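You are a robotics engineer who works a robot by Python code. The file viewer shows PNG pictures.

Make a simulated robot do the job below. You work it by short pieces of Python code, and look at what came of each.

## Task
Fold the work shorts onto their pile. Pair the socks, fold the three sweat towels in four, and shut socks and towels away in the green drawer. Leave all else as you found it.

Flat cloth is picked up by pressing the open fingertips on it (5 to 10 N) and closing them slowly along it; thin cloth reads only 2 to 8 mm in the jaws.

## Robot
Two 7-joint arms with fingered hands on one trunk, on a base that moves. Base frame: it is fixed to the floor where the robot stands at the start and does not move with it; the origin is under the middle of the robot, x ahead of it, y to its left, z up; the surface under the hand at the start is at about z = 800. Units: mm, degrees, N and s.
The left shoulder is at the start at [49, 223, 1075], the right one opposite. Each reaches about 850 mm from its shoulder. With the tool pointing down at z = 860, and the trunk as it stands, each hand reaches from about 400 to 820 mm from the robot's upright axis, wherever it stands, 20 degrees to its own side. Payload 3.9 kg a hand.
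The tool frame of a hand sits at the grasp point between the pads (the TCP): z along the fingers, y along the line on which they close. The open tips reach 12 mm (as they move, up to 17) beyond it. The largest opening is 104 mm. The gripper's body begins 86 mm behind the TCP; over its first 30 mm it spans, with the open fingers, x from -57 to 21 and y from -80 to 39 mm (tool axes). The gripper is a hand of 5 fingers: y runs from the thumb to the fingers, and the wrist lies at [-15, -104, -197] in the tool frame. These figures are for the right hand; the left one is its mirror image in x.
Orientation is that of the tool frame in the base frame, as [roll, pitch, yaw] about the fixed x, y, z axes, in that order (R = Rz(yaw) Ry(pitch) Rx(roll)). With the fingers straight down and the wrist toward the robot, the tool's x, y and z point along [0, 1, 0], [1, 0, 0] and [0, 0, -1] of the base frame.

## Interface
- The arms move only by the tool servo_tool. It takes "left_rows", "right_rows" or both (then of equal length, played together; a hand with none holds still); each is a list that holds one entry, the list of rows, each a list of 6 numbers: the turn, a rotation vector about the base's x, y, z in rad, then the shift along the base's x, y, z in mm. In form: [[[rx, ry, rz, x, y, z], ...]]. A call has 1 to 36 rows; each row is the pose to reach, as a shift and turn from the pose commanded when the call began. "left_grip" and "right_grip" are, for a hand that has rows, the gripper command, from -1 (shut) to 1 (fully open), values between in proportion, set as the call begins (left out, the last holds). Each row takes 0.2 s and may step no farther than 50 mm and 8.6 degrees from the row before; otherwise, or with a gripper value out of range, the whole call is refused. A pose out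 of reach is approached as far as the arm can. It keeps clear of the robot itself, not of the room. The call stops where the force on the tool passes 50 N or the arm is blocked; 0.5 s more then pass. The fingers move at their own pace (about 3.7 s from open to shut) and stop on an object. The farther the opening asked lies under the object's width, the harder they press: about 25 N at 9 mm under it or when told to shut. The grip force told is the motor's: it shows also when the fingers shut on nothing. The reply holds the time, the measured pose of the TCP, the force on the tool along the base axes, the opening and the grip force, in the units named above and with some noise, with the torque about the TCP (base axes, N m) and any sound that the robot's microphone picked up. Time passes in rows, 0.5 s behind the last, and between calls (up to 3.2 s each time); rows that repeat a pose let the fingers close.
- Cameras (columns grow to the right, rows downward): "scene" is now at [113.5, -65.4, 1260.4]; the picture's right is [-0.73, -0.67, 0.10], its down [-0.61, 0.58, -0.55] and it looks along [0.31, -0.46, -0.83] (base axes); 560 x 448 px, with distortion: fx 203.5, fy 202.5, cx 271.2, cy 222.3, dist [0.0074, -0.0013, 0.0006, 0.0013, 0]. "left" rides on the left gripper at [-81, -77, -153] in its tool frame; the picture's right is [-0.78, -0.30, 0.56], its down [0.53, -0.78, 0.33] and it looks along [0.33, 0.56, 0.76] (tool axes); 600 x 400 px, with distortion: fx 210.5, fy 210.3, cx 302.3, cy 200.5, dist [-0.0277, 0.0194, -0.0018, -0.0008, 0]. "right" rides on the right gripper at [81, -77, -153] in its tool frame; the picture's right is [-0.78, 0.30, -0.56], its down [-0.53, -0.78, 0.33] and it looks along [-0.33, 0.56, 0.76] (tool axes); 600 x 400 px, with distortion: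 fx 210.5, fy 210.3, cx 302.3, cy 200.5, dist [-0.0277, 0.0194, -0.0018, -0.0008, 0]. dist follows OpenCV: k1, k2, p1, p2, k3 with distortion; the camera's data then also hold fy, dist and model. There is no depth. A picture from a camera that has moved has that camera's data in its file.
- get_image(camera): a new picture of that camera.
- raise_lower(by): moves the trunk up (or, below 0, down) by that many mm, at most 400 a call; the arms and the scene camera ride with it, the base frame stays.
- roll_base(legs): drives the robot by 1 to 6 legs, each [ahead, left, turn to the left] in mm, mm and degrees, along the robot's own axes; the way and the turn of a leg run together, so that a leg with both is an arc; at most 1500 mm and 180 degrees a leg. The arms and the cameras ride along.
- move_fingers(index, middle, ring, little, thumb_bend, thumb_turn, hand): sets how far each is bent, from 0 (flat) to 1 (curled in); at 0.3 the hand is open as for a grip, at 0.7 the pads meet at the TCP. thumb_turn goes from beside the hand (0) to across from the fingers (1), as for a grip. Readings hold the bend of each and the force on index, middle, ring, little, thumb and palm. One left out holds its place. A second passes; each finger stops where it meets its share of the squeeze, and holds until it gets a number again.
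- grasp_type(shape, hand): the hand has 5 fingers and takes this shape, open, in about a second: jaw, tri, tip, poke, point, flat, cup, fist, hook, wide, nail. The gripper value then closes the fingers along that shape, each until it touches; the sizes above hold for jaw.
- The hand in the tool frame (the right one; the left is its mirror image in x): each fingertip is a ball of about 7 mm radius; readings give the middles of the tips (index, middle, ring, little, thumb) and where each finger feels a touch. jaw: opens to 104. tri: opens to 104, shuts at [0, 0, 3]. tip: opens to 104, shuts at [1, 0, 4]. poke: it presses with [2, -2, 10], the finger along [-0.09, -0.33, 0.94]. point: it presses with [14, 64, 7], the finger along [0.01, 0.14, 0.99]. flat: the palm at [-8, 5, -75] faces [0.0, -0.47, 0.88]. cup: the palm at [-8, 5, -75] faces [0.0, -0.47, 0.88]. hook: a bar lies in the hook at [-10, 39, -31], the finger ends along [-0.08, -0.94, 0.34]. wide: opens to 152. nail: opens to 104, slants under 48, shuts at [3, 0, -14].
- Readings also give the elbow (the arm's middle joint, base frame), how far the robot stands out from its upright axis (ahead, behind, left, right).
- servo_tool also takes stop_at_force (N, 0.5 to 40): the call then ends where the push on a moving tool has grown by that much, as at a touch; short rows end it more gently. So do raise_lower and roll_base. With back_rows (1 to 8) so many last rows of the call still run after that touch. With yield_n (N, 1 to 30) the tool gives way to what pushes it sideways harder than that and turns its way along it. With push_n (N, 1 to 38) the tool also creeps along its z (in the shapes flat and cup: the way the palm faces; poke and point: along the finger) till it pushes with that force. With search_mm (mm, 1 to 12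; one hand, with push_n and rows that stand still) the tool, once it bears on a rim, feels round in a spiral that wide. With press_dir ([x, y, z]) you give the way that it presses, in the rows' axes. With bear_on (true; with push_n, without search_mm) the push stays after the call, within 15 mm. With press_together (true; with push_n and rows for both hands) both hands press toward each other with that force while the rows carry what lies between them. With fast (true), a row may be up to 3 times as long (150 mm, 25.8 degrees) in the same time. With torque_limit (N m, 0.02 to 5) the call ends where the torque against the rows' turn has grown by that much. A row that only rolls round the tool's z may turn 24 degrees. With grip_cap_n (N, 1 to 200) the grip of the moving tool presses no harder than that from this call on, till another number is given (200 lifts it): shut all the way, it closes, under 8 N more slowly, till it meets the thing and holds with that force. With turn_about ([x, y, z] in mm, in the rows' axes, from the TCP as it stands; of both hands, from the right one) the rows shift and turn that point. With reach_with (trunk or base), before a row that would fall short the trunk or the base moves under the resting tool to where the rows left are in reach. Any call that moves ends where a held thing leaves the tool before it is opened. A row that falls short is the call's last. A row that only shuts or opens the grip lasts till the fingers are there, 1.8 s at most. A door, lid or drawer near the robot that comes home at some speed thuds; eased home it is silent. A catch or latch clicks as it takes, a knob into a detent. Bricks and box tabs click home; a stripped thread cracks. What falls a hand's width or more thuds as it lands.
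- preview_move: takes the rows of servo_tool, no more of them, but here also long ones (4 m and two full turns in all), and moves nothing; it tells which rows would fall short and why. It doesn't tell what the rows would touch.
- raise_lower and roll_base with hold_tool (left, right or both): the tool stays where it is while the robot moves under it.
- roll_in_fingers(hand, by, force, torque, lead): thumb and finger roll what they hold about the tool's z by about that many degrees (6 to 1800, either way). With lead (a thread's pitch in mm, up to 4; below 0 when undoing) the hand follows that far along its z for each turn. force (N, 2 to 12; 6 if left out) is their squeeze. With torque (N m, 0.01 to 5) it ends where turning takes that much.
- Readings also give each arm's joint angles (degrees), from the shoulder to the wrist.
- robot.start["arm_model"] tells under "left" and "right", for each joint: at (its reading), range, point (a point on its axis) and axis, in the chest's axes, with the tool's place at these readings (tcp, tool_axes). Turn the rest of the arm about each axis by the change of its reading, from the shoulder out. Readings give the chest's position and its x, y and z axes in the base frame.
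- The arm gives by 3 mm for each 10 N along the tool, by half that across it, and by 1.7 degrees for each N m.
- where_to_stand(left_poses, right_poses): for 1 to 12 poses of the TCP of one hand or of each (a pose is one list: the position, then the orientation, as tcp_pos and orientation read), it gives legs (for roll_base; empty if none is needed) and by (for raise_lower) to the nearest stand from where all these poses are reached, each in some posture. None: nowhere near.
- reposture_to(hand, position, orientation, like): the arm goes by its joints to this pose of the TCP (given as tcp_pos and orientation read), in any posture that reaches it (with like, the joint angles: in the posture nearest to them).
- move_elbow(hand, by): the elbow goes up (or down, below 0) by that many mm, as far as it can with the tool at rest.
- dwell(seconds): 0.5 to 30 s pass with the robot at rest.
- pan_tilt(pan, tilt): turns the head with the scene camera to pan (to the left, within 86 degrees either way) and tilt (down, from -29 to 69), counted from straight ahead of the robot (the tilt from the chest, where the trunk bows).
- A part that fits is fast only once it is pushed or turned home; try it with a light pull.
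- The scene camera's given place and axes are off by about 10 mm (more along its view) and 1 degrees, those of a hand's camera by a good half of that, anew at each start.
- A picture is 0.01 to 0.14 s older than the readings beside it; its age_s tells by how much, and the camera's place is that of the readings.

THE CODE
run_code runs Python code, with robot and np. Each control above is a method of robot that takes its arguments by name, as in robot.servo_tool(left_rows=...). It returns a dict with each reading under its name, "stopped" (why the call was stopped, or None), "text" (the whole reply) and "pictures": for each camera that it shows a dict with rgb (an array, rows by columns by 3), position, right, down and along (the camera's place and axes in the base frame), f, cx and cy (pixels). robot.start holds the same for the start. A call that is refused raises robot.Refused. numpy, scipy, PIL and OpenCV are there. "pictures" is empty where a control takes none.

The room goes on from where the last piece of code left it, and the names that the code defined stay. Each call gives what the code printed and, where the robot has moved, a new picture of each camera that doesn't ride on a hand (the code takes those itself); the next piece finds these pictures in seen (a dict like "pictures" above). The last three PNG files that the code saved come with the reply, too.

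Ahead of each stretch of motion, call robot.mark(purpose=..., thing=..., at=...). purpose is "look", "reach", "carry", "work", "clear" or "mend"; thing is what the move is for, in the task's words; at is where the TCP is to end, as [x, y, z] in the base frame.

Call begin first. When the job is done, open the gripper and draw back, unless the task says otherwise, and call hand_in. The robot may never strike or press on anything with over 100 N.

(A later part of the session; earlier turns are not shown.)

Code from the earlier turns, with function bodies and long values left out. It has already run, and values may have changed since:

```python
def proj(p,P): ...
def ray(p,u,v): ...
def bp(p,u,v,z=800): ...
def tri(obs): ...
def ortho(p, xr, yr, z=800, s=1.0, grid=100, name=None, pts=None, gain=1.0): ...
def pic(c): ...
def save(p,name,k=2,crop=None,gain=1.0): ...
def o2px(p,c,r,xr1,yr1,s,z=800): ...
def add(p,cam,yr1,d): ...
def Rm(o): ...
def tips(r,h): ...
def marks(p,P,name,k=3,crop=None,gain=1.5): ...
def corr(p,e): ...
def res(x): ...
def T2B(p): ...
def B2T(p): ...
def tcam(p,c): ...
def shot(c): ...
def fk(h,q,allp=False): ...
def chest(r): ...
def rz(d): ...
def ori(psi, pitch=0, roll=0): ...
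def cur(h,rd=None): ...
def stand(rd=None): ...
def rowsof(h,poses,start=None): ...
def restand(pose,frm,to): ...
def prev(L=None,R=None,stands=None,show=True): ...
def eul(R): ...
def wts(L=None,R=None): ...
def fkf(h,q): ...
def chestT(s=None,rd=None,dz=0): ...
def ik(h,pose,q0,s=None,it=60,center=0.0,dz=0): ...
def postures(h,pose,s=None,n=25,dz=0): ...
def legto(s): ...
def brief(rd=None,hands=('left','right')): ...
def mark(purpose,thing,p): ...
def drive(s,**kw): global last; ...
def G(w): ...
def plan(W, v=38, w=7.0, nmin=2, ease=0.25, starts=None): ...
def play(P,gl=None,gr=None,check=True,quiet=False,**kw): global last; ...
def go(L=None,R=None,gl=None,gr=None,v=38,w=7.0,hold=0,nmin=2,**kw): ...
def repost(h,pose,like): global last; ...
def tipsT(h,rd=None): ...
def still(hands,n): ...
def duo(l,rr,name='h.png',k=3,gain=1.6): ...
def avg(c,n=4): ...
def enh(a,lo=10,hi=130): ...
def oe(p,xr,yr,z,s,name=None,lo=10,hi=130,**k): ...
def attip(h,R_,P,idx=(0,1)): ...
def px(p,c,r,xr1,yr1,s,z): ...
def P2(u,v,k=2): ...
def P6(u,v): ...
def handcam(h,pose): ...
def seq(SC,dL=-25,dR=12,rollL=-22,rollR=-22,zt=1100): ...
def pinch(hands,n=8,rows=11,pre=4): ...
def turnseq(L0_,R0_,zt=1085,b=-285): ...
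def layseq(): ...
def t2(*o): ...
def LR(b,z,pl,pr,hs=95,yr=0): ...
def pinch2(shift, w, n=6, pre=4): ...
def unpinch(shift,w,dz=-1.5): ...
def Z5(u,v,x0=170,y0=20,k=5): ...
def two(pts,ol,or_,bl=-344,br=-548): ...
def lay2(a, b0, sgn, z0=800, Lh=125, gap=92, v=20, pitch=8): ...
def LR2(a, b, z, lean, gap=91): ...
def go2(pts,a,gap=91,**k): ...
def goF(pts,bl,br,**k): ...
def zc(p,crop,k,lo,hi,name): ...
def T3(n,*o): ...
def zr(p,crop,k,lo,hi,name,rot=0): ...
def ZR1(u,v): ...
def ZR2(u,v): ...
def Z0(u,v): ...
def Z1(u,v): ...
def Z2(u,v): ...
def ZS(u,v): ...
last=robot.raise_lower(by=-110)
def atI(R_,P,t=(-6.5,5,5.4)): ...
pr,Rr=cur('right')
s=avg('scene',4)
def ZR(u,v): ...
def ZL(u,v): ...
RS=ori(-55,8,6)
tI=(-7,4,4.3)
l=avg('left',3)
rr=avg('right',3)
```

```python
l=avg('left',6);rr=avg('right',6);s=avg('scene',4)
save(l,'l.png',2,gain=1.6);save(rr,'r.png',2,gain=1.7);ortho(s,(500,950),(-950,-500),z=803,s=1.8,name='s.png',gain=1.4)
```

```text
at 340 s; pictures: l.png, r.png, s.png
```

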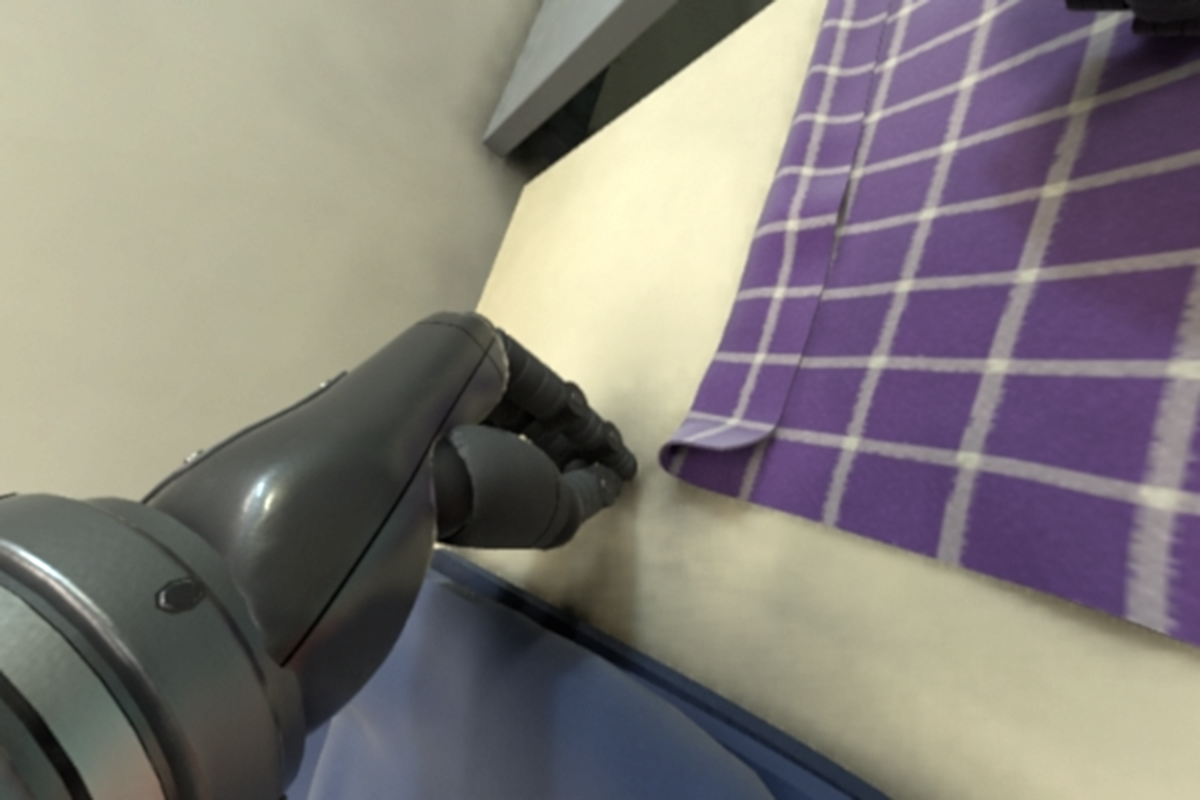

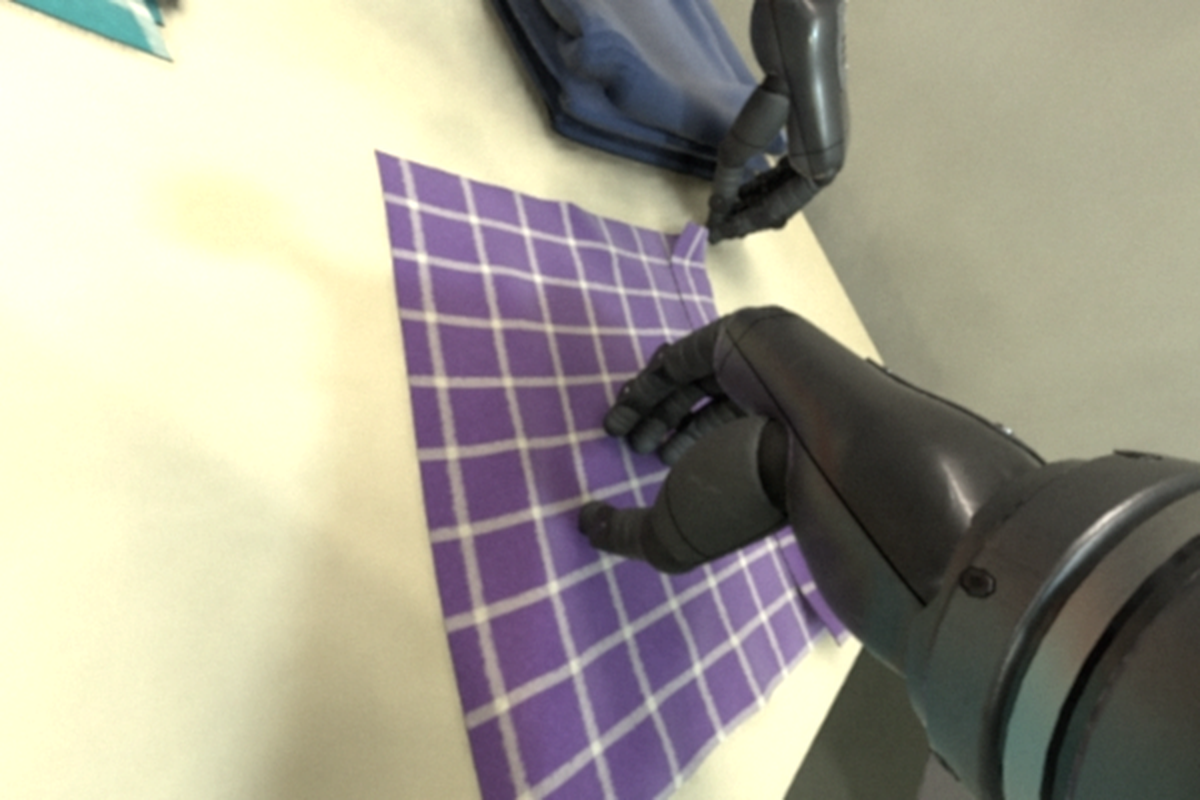

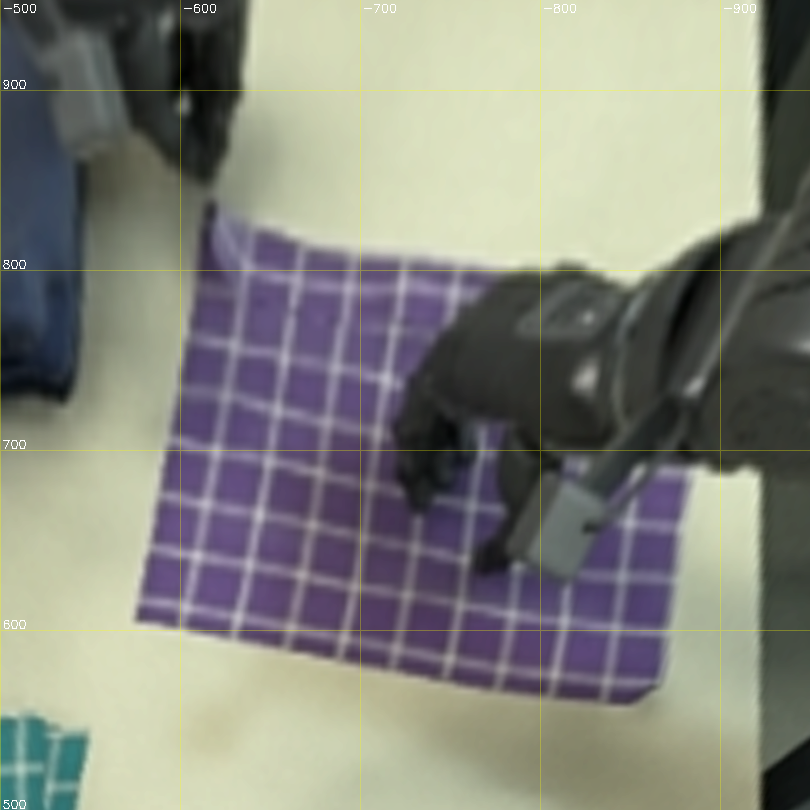

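```python
mark('reach','purple sweat towel (middle line)',[692,-856,850])
go(L=[([835,-608,850],ori(-48,6,4)),([775,-622,865],ori(-28,2,0)),([729,-632,852],ori(-16,0,-3))],
   R=[([655,-760,842],ori(34,2,0)),([672,-812,860],ori(14,0,2)),([692,-856,852],ori(-2,0,3))],gl=G(52),gr=G(52),v=20)
l=avg('left',6);rr=avg('right',6);s=avg('scene',4)
ortho(l,(520,880),(-930,-550),z=802,s=2.4,name='l.png',gain=1.7,grid=50);ortho(rr,(520,880),(-930,-550),z=802,s=2.4,name='r.png',gain=1.7,grid=50)
print(tipsT('left').round(),tipsT('right').round())
```

```text
t 342.4 stopped None stand [ 165.8 -642.     0.2] chestz 1081.7 {}
  left [ 729.  -633.   851.7] z [-0.02 -0.05 -1.  ] psi -16 F [ 0.3  0.3 -0.1] gap 52.1 grip 0.1 ff [0.0, 0.0, 0.0, 0.0, 0.0, 0.1] q [70, 18, -58, 96, 38, -86, 46]
  right [ 691.5 -856.2  848.9] z [ 0.01  0.05 -1.  ] psi -3 F [-0.5 -0.3  0.2] gap 52.3 grip 0.0 ff [0.0, 0.0, 0.0, 0.0, 0.0, 0.0] q [81, 55, -75, 115, 50, -75, 65]
  extra {"left joints allow a turn about the tool's z of": [130.0, -130.0], "right joints allow a turn about the tool's z of": [120.0, -210.0], 'stops so far': 3}
[[ 759. -649.  848.]
 [ 764. -631.  847.]
 [ 769. -615.  849.]
 [ 776. -601.  861.]
 [ 696. -625.  849.]] [[ 725. -852.  845.]
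 [ 724. -869.  845.]
 [ 725. -886.  847.]
 [ 725. -900.  859.]
 [ 657. -854.  845.]]
at 342 s; pictures: scene, l.png, r.png
```

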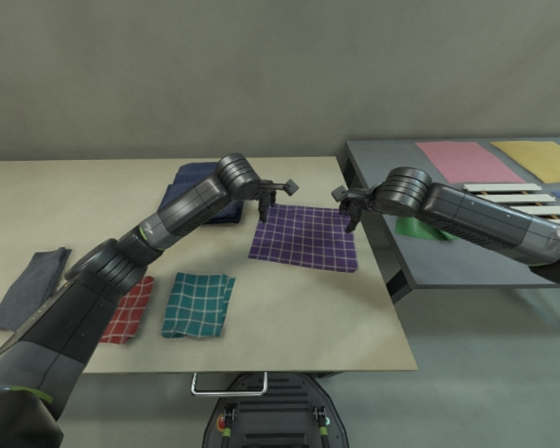

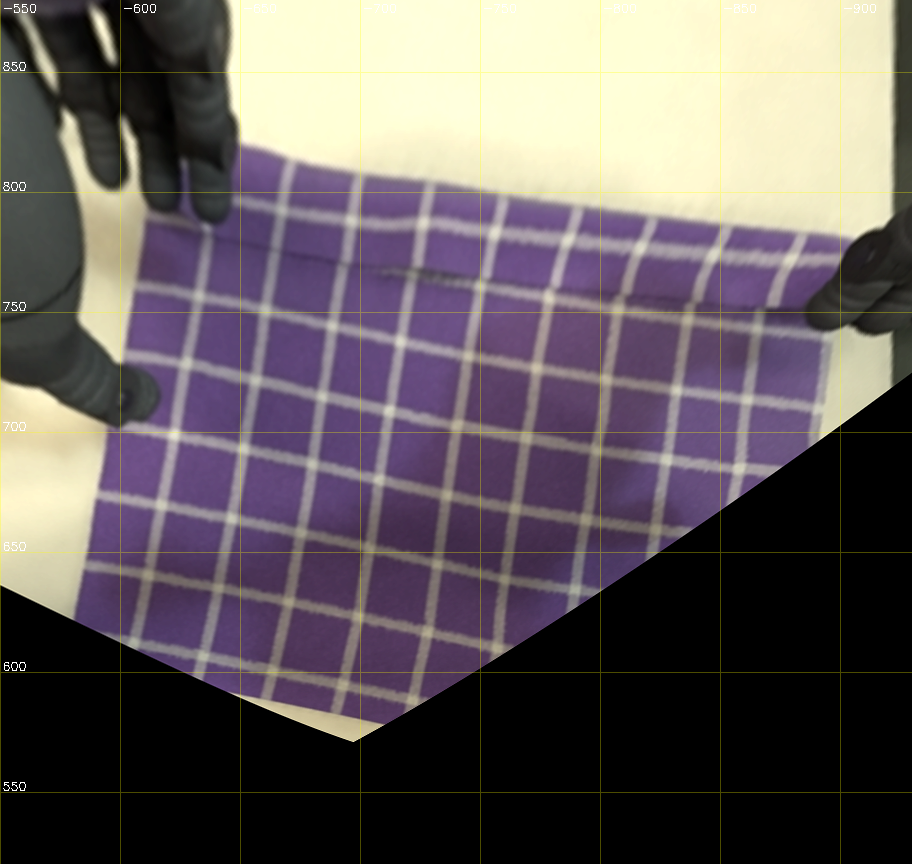

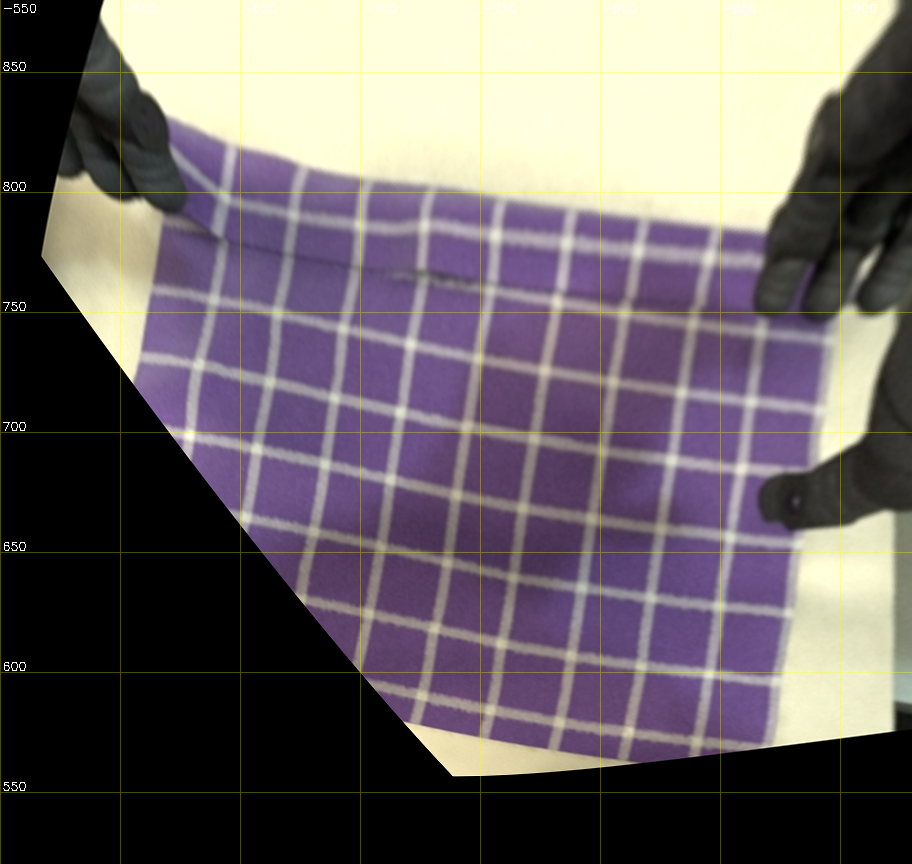

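```python
RL_,RR_=ori(-16,0,-3),ori(-2,0,3)
mark('reach','purple sweat towel (middle line)',[688,-857,813])
go(L=[([730,-635,818],RL_)],R=[([688,-857,818],RR_)],v=17)
pinch2({'left':0,'right':0},52,n=7,pre=4)
mark('work','purple sweat towel (first fold)',[660,-852,975])
go(L=[([726,-634,860],RL_),([700,-632,930],ori(-12,0,-3)),([660,-629,975],ori(-8,0,-3))],R=[([686,-857,860],RR_),([678,-855,930],ori(3,0,3)),([660,-854,975],ori(8,0,3))],v=24)
l=avg('left',3);rr=avg('right',3);s=avg('scene',3)
save(l,'l.png',2,gain=1.7);save(rr,'r.png',2,gain=1.7);save(s,'s.png',4,crop=(200,120,420,300),gain=1.6)
```

```text
t 343.3 stopped None stand [ 165.8 -642.     0.2] chestz 1081.9 {}
  left [ 729.7 -634.7  817.4] z [-0.01 -0.05 -1.  ] psi -16 F [0.3 0.1 0. ] gap 52.1 grip 0.1 ff [0.0, 0.1, 0.0, 0.0, 0.1, 0.0] q [67, 19, -60, 95, 36, -81, 46]
  right [ 687.8 -856.7  817.3] z [ 0.    0.05 -1.  ] psi -2 F [-0.5 -0.4  0.4] gap 52.3 grip 0.0 ff [0.0, 0.0, 0.0, 0.1, 0.0, 0.0] q [77, 55, -77, 115, 46, -71, 66]
  extra {"left joints allow a turn about the tool's z of": [120.0, -130.0], "right joints allow a turn about the tool's z of": [120.0, -210.0], 'stops so far': 3}
t 350.0 stopped None stand [ 165.8 -642.     0.2] chestz 1082.0 {}
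  left [ 729.8 -635.3  812.3] z [-0.01 -0.05 -1.  ] psi -16 F [-0.3  1.   7.4] gap 0.0 grip 24.8 ff [0.0, 0.0, 0.1, 0.0, 0.1, 0.1] q [66, 19, -60, 95, 35, -80, 46]
  right [ 688.5 -855.2  812.4] z [ 0.    0.05 -1.  ] psi -2 F [-0.6  0.4  7.2] gap 0.0 grip 25.4 ff [0.1, 0.1, 0.1, 0.0, 0.1, 0.1] q [76, 55, -77, 114, 46, -71, 66]
  extra {'left_mean force': [-0.31, 1.06, 6.93], 'right_mean force': [-0.55, 0.54, 6.95], "left joints allow a turn about the tool's z of": [120.0, -130.0], "right joints allow a turn about the tool's z of": [120.0, -210.0], 'stops so far': 3}
t 352.3 stopped None stand [ 165.8 -642.     0.2] chestz 1081.9 {}
  left [ 659.9 -629.3  971.4] z [-0.01 -0.05 -1.  ] psi -8 F [-0.   0.5 -0.2] gap 0.0 grip 24.8 ff [0.1, 0.0, 0.0, 0.0, 0.1, 0.0] q [84, 18, -57, 110, 49, -106, 64]
  right [ 659.4 -855.6  971.4] z [-0.01  0.05 -1.  ] psi 8 F [-0.5 -0.1  0. ] gap 0.0 grip 25.4 ff [0.1, 0.0, 0.0, 0.0, 0.1, 0.0] q [93, 58, -67, 118, 70, -83, 51]
  extra {"left joints allow a turn about the tool's z of": [200.0, -140.0], "right joints allow a turn about the tool's z of": [150.0, -200.0], 'stops so far': 3}
at 352 s; pictures: scene, l.png, r.png, s.png
```

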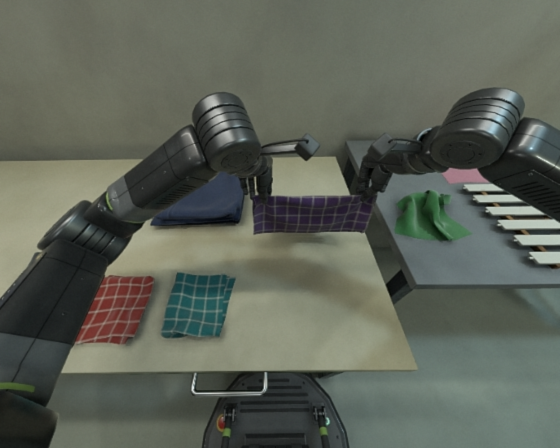

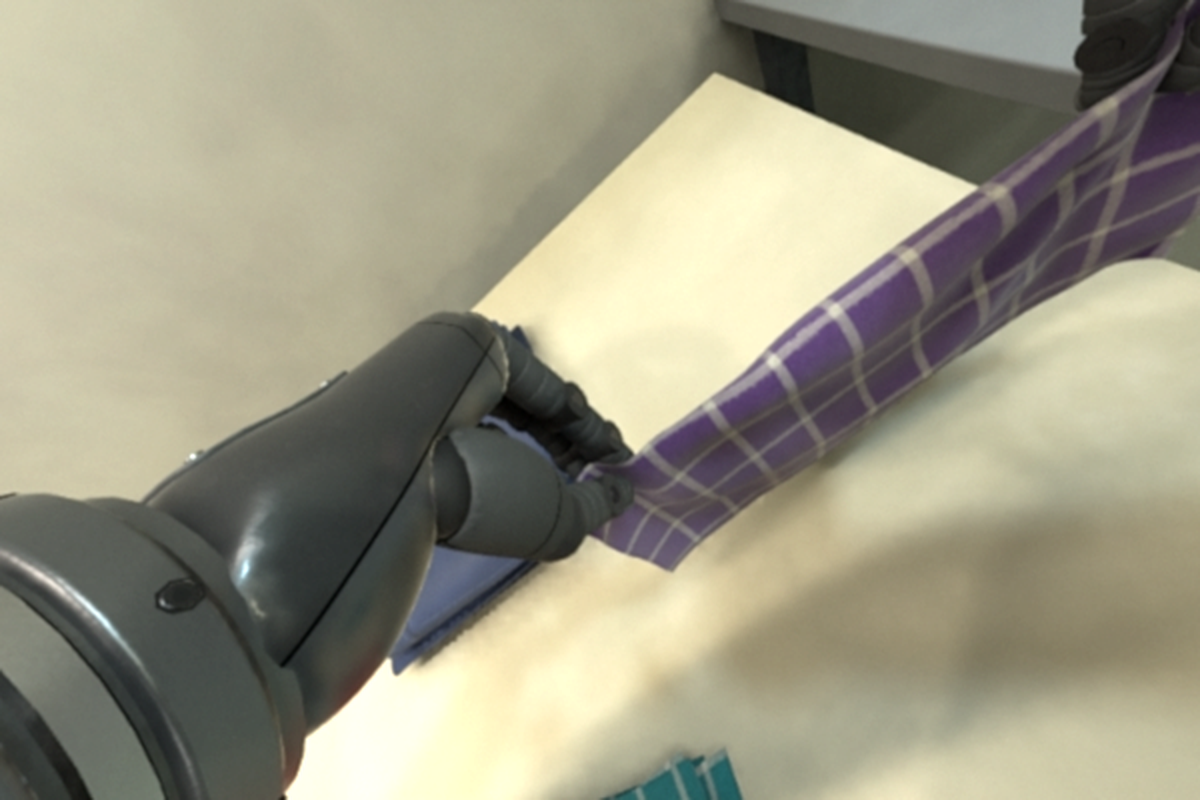

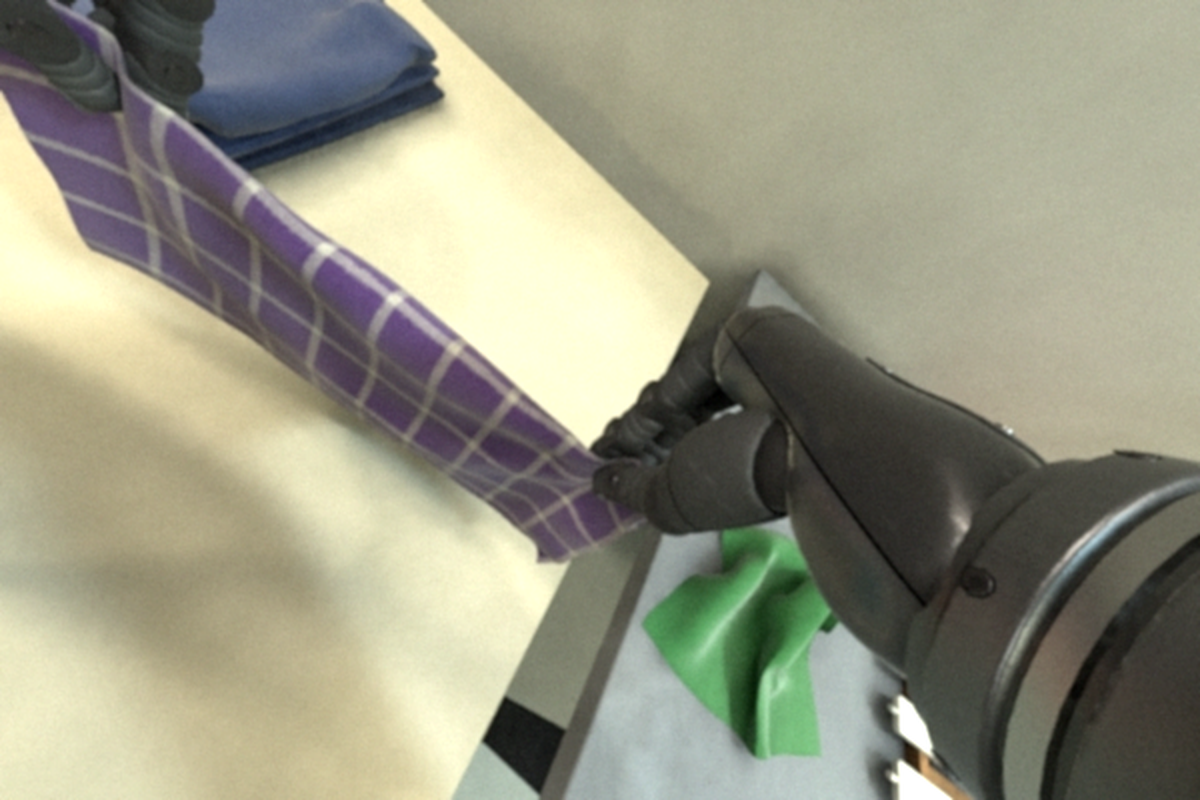

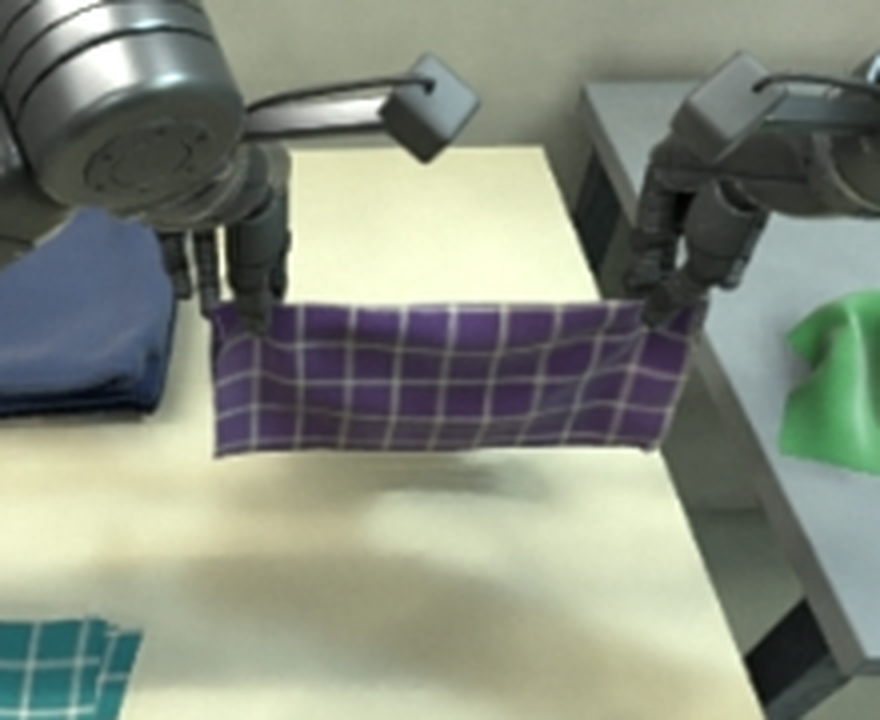

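```python
def FW(pts,bl,br,ps=8): return [([a,bl,z],ori(-ps,p,-3)) for a,z,p in pts],[([a,br,z],ori(ps,p,3)) for a,z,p in pts]
for pts in ([(600,965,-10),(560,955,-20)],[(620,965,-15),(600,955,-30)],[(560,930,-10),(600,890,-15),(660,860,-20),(720,826,-20)]):
    a_,b_=FW(pts,-629,-854);o=prev(L=a_,R=b_,show=False);print(o['text'].split('left fingertips')[0])
    a_,b_=FW(pts,-629,-854,22);o=prev(L=a_,R=b_,show=False);print(22,o['text'].split('left fingertips')[0])
```

```text
every row is in reach

22 every row is in reach

every row is in reach

22 every row is in reach

every row is in reach

22 every row is in reach
at 354 s; pictures: scene
```

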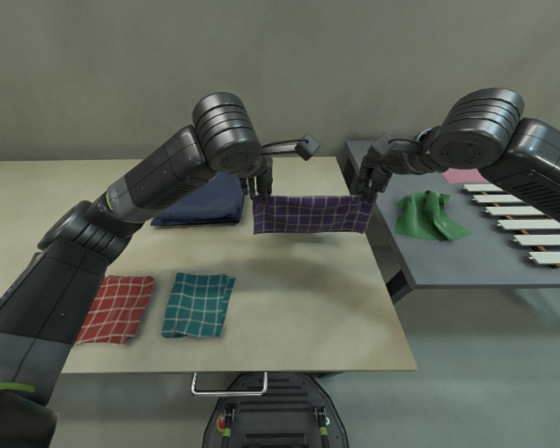

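```python
a_,b_=FW([(610,968,-15),(555,958,-30)],-627,-852,10)
mark('work','purple sweat towel (first fold)',b_[-1][0])
go(L=a_,R=b_,v=22,w=6)
l=avg('left',3);rr=avg('right',3);s=avg('scene',3)
save(l,'l.png',2,gain=1.7);save(rr,'r.png',2,gain=1.7);save(s,'s.png',4,crop=(200,150,420,330),gain=1.6)
```

```text
t 355.9 stopped None stand [ 165.8 -642.     0.2] chestz 1080.8 {}
  left [ 555.1 -626.   957.6] z [-0.5   0.03 -0.86] psi -10 F [-1.  -0.2  0.7] gap 0.0 grip 25.2 ff [0.0, 0.0, 0.0, 0.0, 0.0, 0.1] q [95, 21, -67, 107, 87, -107, 76]
  right [ 554.8 -850.9  958.1] z [-0.5  -0.03 -0.86] psi 10 F [-0.4  0.1  0. ] gap 0.0 grip 24.9 ff [0.1, 0.0, 0.0, 0.1, 0.0, 0.0] q [97, 54, -68, 116, 95, -103, 54]
  extra {"left joints allow a turn about the tool's z of": [150.0, -110.0], "right joints allow a turn about the tool's z of": [130.0, -130.0], 'stops so far': 3}
at 356 s; pictures: scene, l.png, r.png, s.png
```

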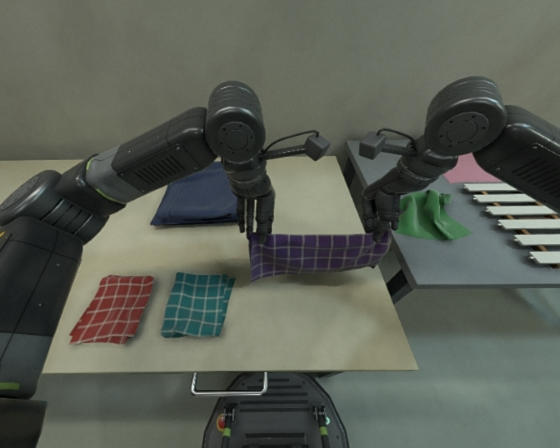

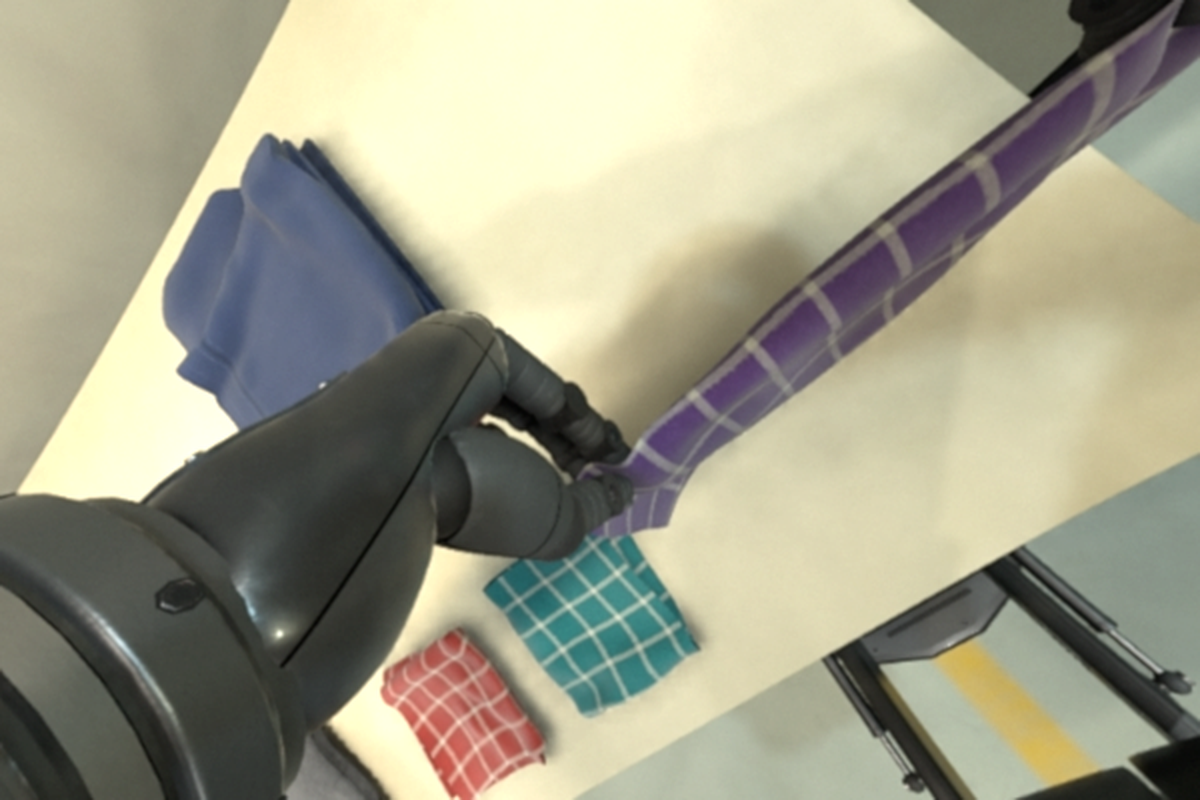

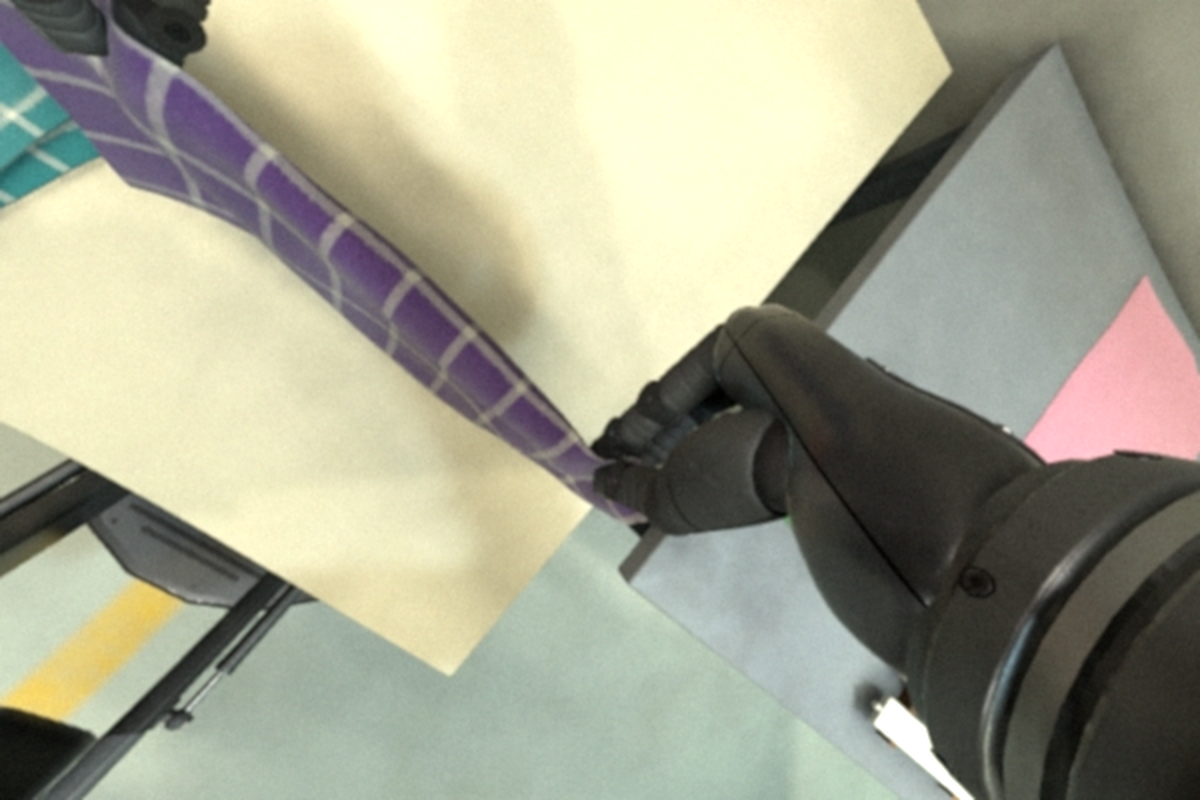

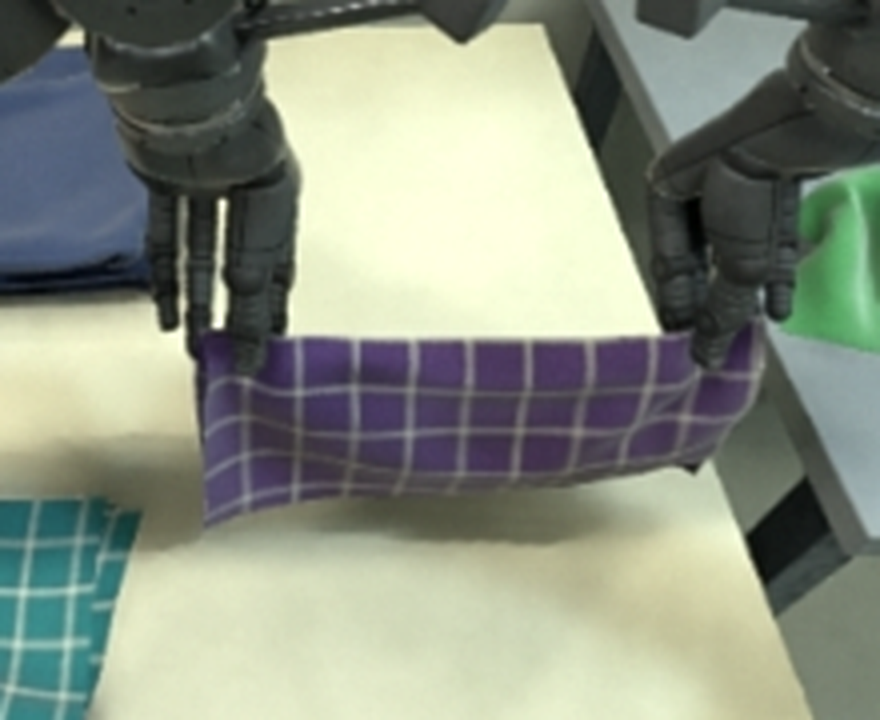

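```python
a_,b_=FW([(568,935,-28),(595,905,-26),(645,880,-24),(700,856,-22),(735,834,-22),(748,824,-22)],-627,-852,10)
mark('work','purple sweat towel (first fold)',b_[-1][0])
go(L=a_,R=b_,v=20,w=6)
l=avg('left',3);rr=avg('right',3);s=avg('scene',4)
save(l,'l.png',2,gain=1.7);save(rr,'r.png',2,gain=1.7);save(s,'s.png',7,crop=(235,170,375,280),gain=1.6)
```

```text
t 359.6 stopped None stand [ 165.8 -642.     0.2] chestz 1082.2 {}
  left [ 747.9 -627.1  824.1] z [-0.38  0.02 -0.93] psi -10 F [-0.7 -0.   0.4] gap 0.0 grip 24.9 ff [0.1, 0.0, 0.0, 0.1, 0.0, 0.0] q [90, 13, -82, 68, 71, -81, 46]
  right [ 748.5 -852.5  823.5] z [-0.37 -0.02 -0.93] psi 10 F [-0.5 -0.1  0.3] gap 0.0 grip 24.4 ff [0.0, 0.0, 0.0, 0.1, 0.1, 0.0] q [85, 38, -75, 78, 74, -80, 30]
  extra {"left joints allow a turn about the tool's z of": [70.0, -70.0], "right joints allow a turn about the tool's z of": [110.0, -80.0], 'stops so far': 3}
at 360 s; pictures: scene, l.png, r.png, s.png
```

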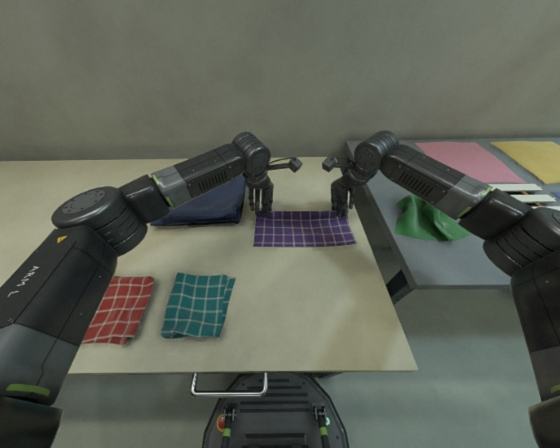

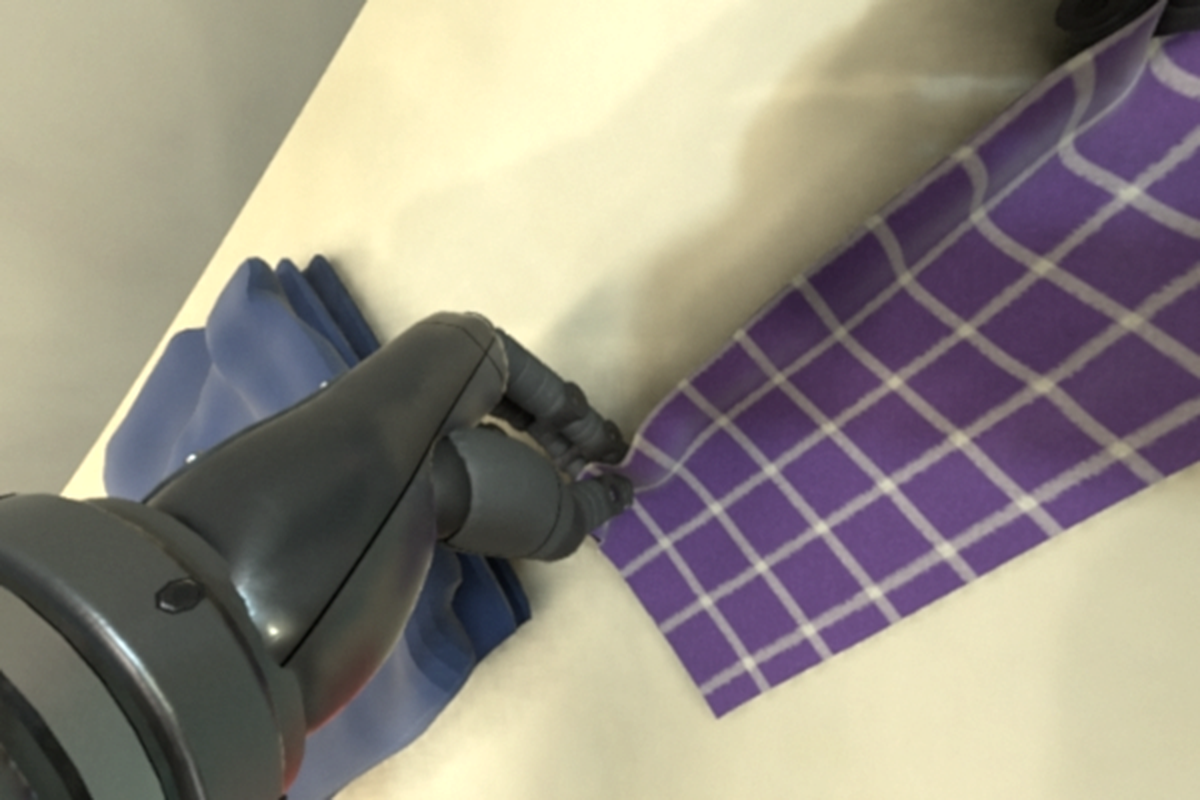

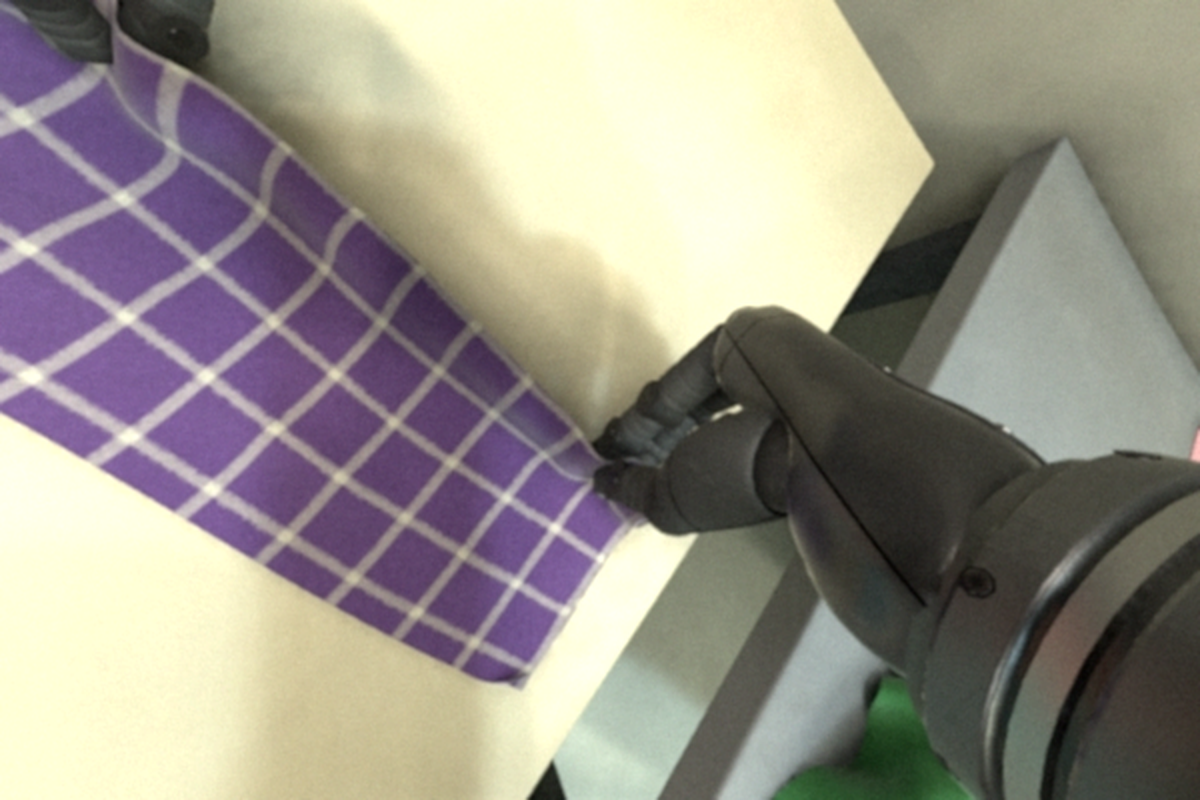

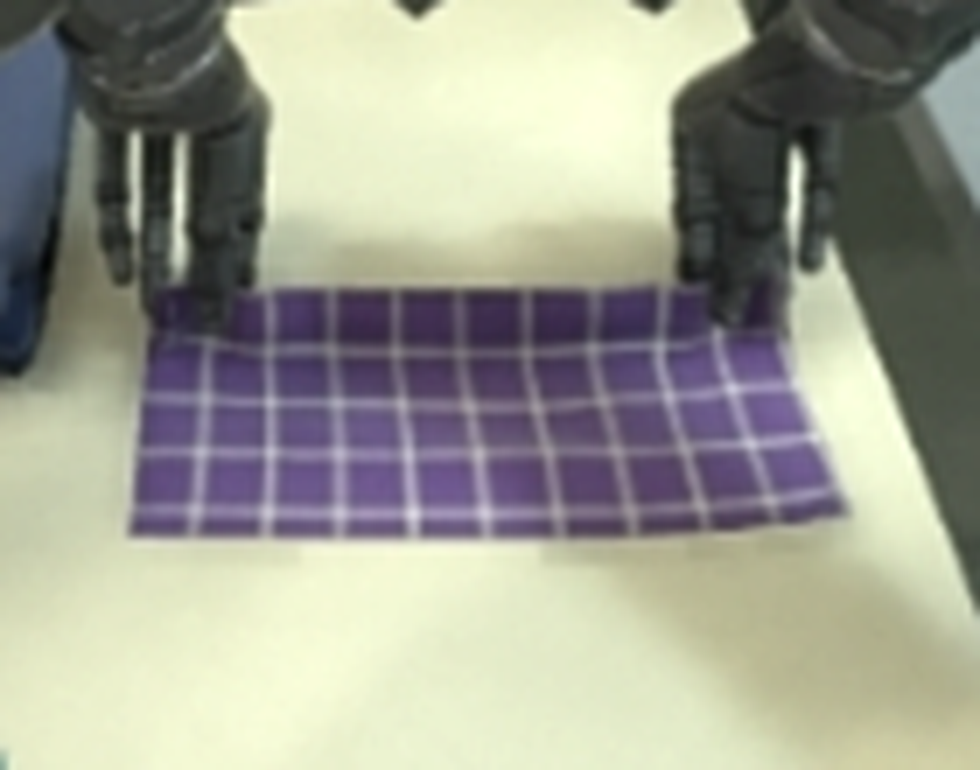

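```python
mark('clear','purple sweat towel',[790,-852,822])
a_,b_=FW([(755,822,-14),(764,820,-6)],-627,-852,10)
go(L=a_,R=b_,gl=G(36),gr=G(36),nmin=7)
a_,b_=FW([(778,819,-2),(792,819,0),(798,835,0)],-627,-852,10)
WL=a_+[([760,-640,872],ori(-40,0,0)),([690,-690,872],ori(-78,0,0))]
WR=b_+[([790,-840,872],ori(40,0,0)),([765,-795,872],ori(78,0,0))]
mark('reach','purple sweat towel (second fold)',WR[-1][0])
go(L=WL,R=WR,gl=G(50),gr=G(50),v=22)
l=avg('left',4);rr=avg('right',4);s=avg('scene',4)
ortho(l,(580,850),(-930,-550),z=803,s=2.4,name='l.png',gain=1.7,grid=50);ortho(rr,(580,850),(-930,-550),z=803,s=2.4,name='r.png',gain=1.7,grid=50);ortho(s,(580,850),(-930,-550),z=803,s=2.4,name='s.png',gain=1.5,grid=50)
```

```text
t 361.2 stopped None stand [ 165.8 -642.     0.2] chestz 1082.2 {}
  left [ 764.7 -626.7  820.5] z [-0.11 -0.04 -0.99] psi -10 F [-0.5  0.2  0.1] gap 37.2 grip 0.0 ff [0.0, 0.0, 0.1, 0.0, 0.0, 0.1] q [87, 20, -83, 82, 56, -71, 57]
  right [ 763.8 -851.5  820.3] z [-0.11  0.04 -0.99] psi 10 F [-0.4 -0.4  0.3] gap 37.7 grip 0.0 ff [0.0, 0.1, 0.0, 0.0, 0.1, 0.0] q [81, 45, -74, 90, 63, -67, 37]
  extra {"left joints allow a turn about the tool's z of": [90.0, -90.0], "right joints allow a turn about the tool's z of": [130.0, -100.0], 'stops so far': 3}
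t 364.0 stopped None stand [ 165.8 -642.     0.2] chestz 1081.9 {}
  left [ 689.8 -690.3  872.1] z [-0.    0.01 -1.  ] psi -78 F [ 0.3  0.5 -0.1] gap 49.4 grip 0.0 ff [0.1, 0.1, 0.0, 0.0, 0.1, 0.1] q [88, 20, -76, 84, 89, -64, -17]
  right [ 764.7 -795.3  871.9] z [ 0.  0. -1.] psi 78 F [-0.9 -0.1  0.3] gap 49.2 grip 0.0 ff [0.1, 0.1, 0.0, 0.1, 0.1, 0.1] q [84, 34, -65, 69, 100, -76, -49]
  extra {"left joints allow a turn about the tool's z of": [80.0, -180.0], "right joints allow a turn about the tool's z of": [200.0, -50.0], 'stops so far': 3}
at 364 s; pictures: scene, l.png, r.png, s.png
```

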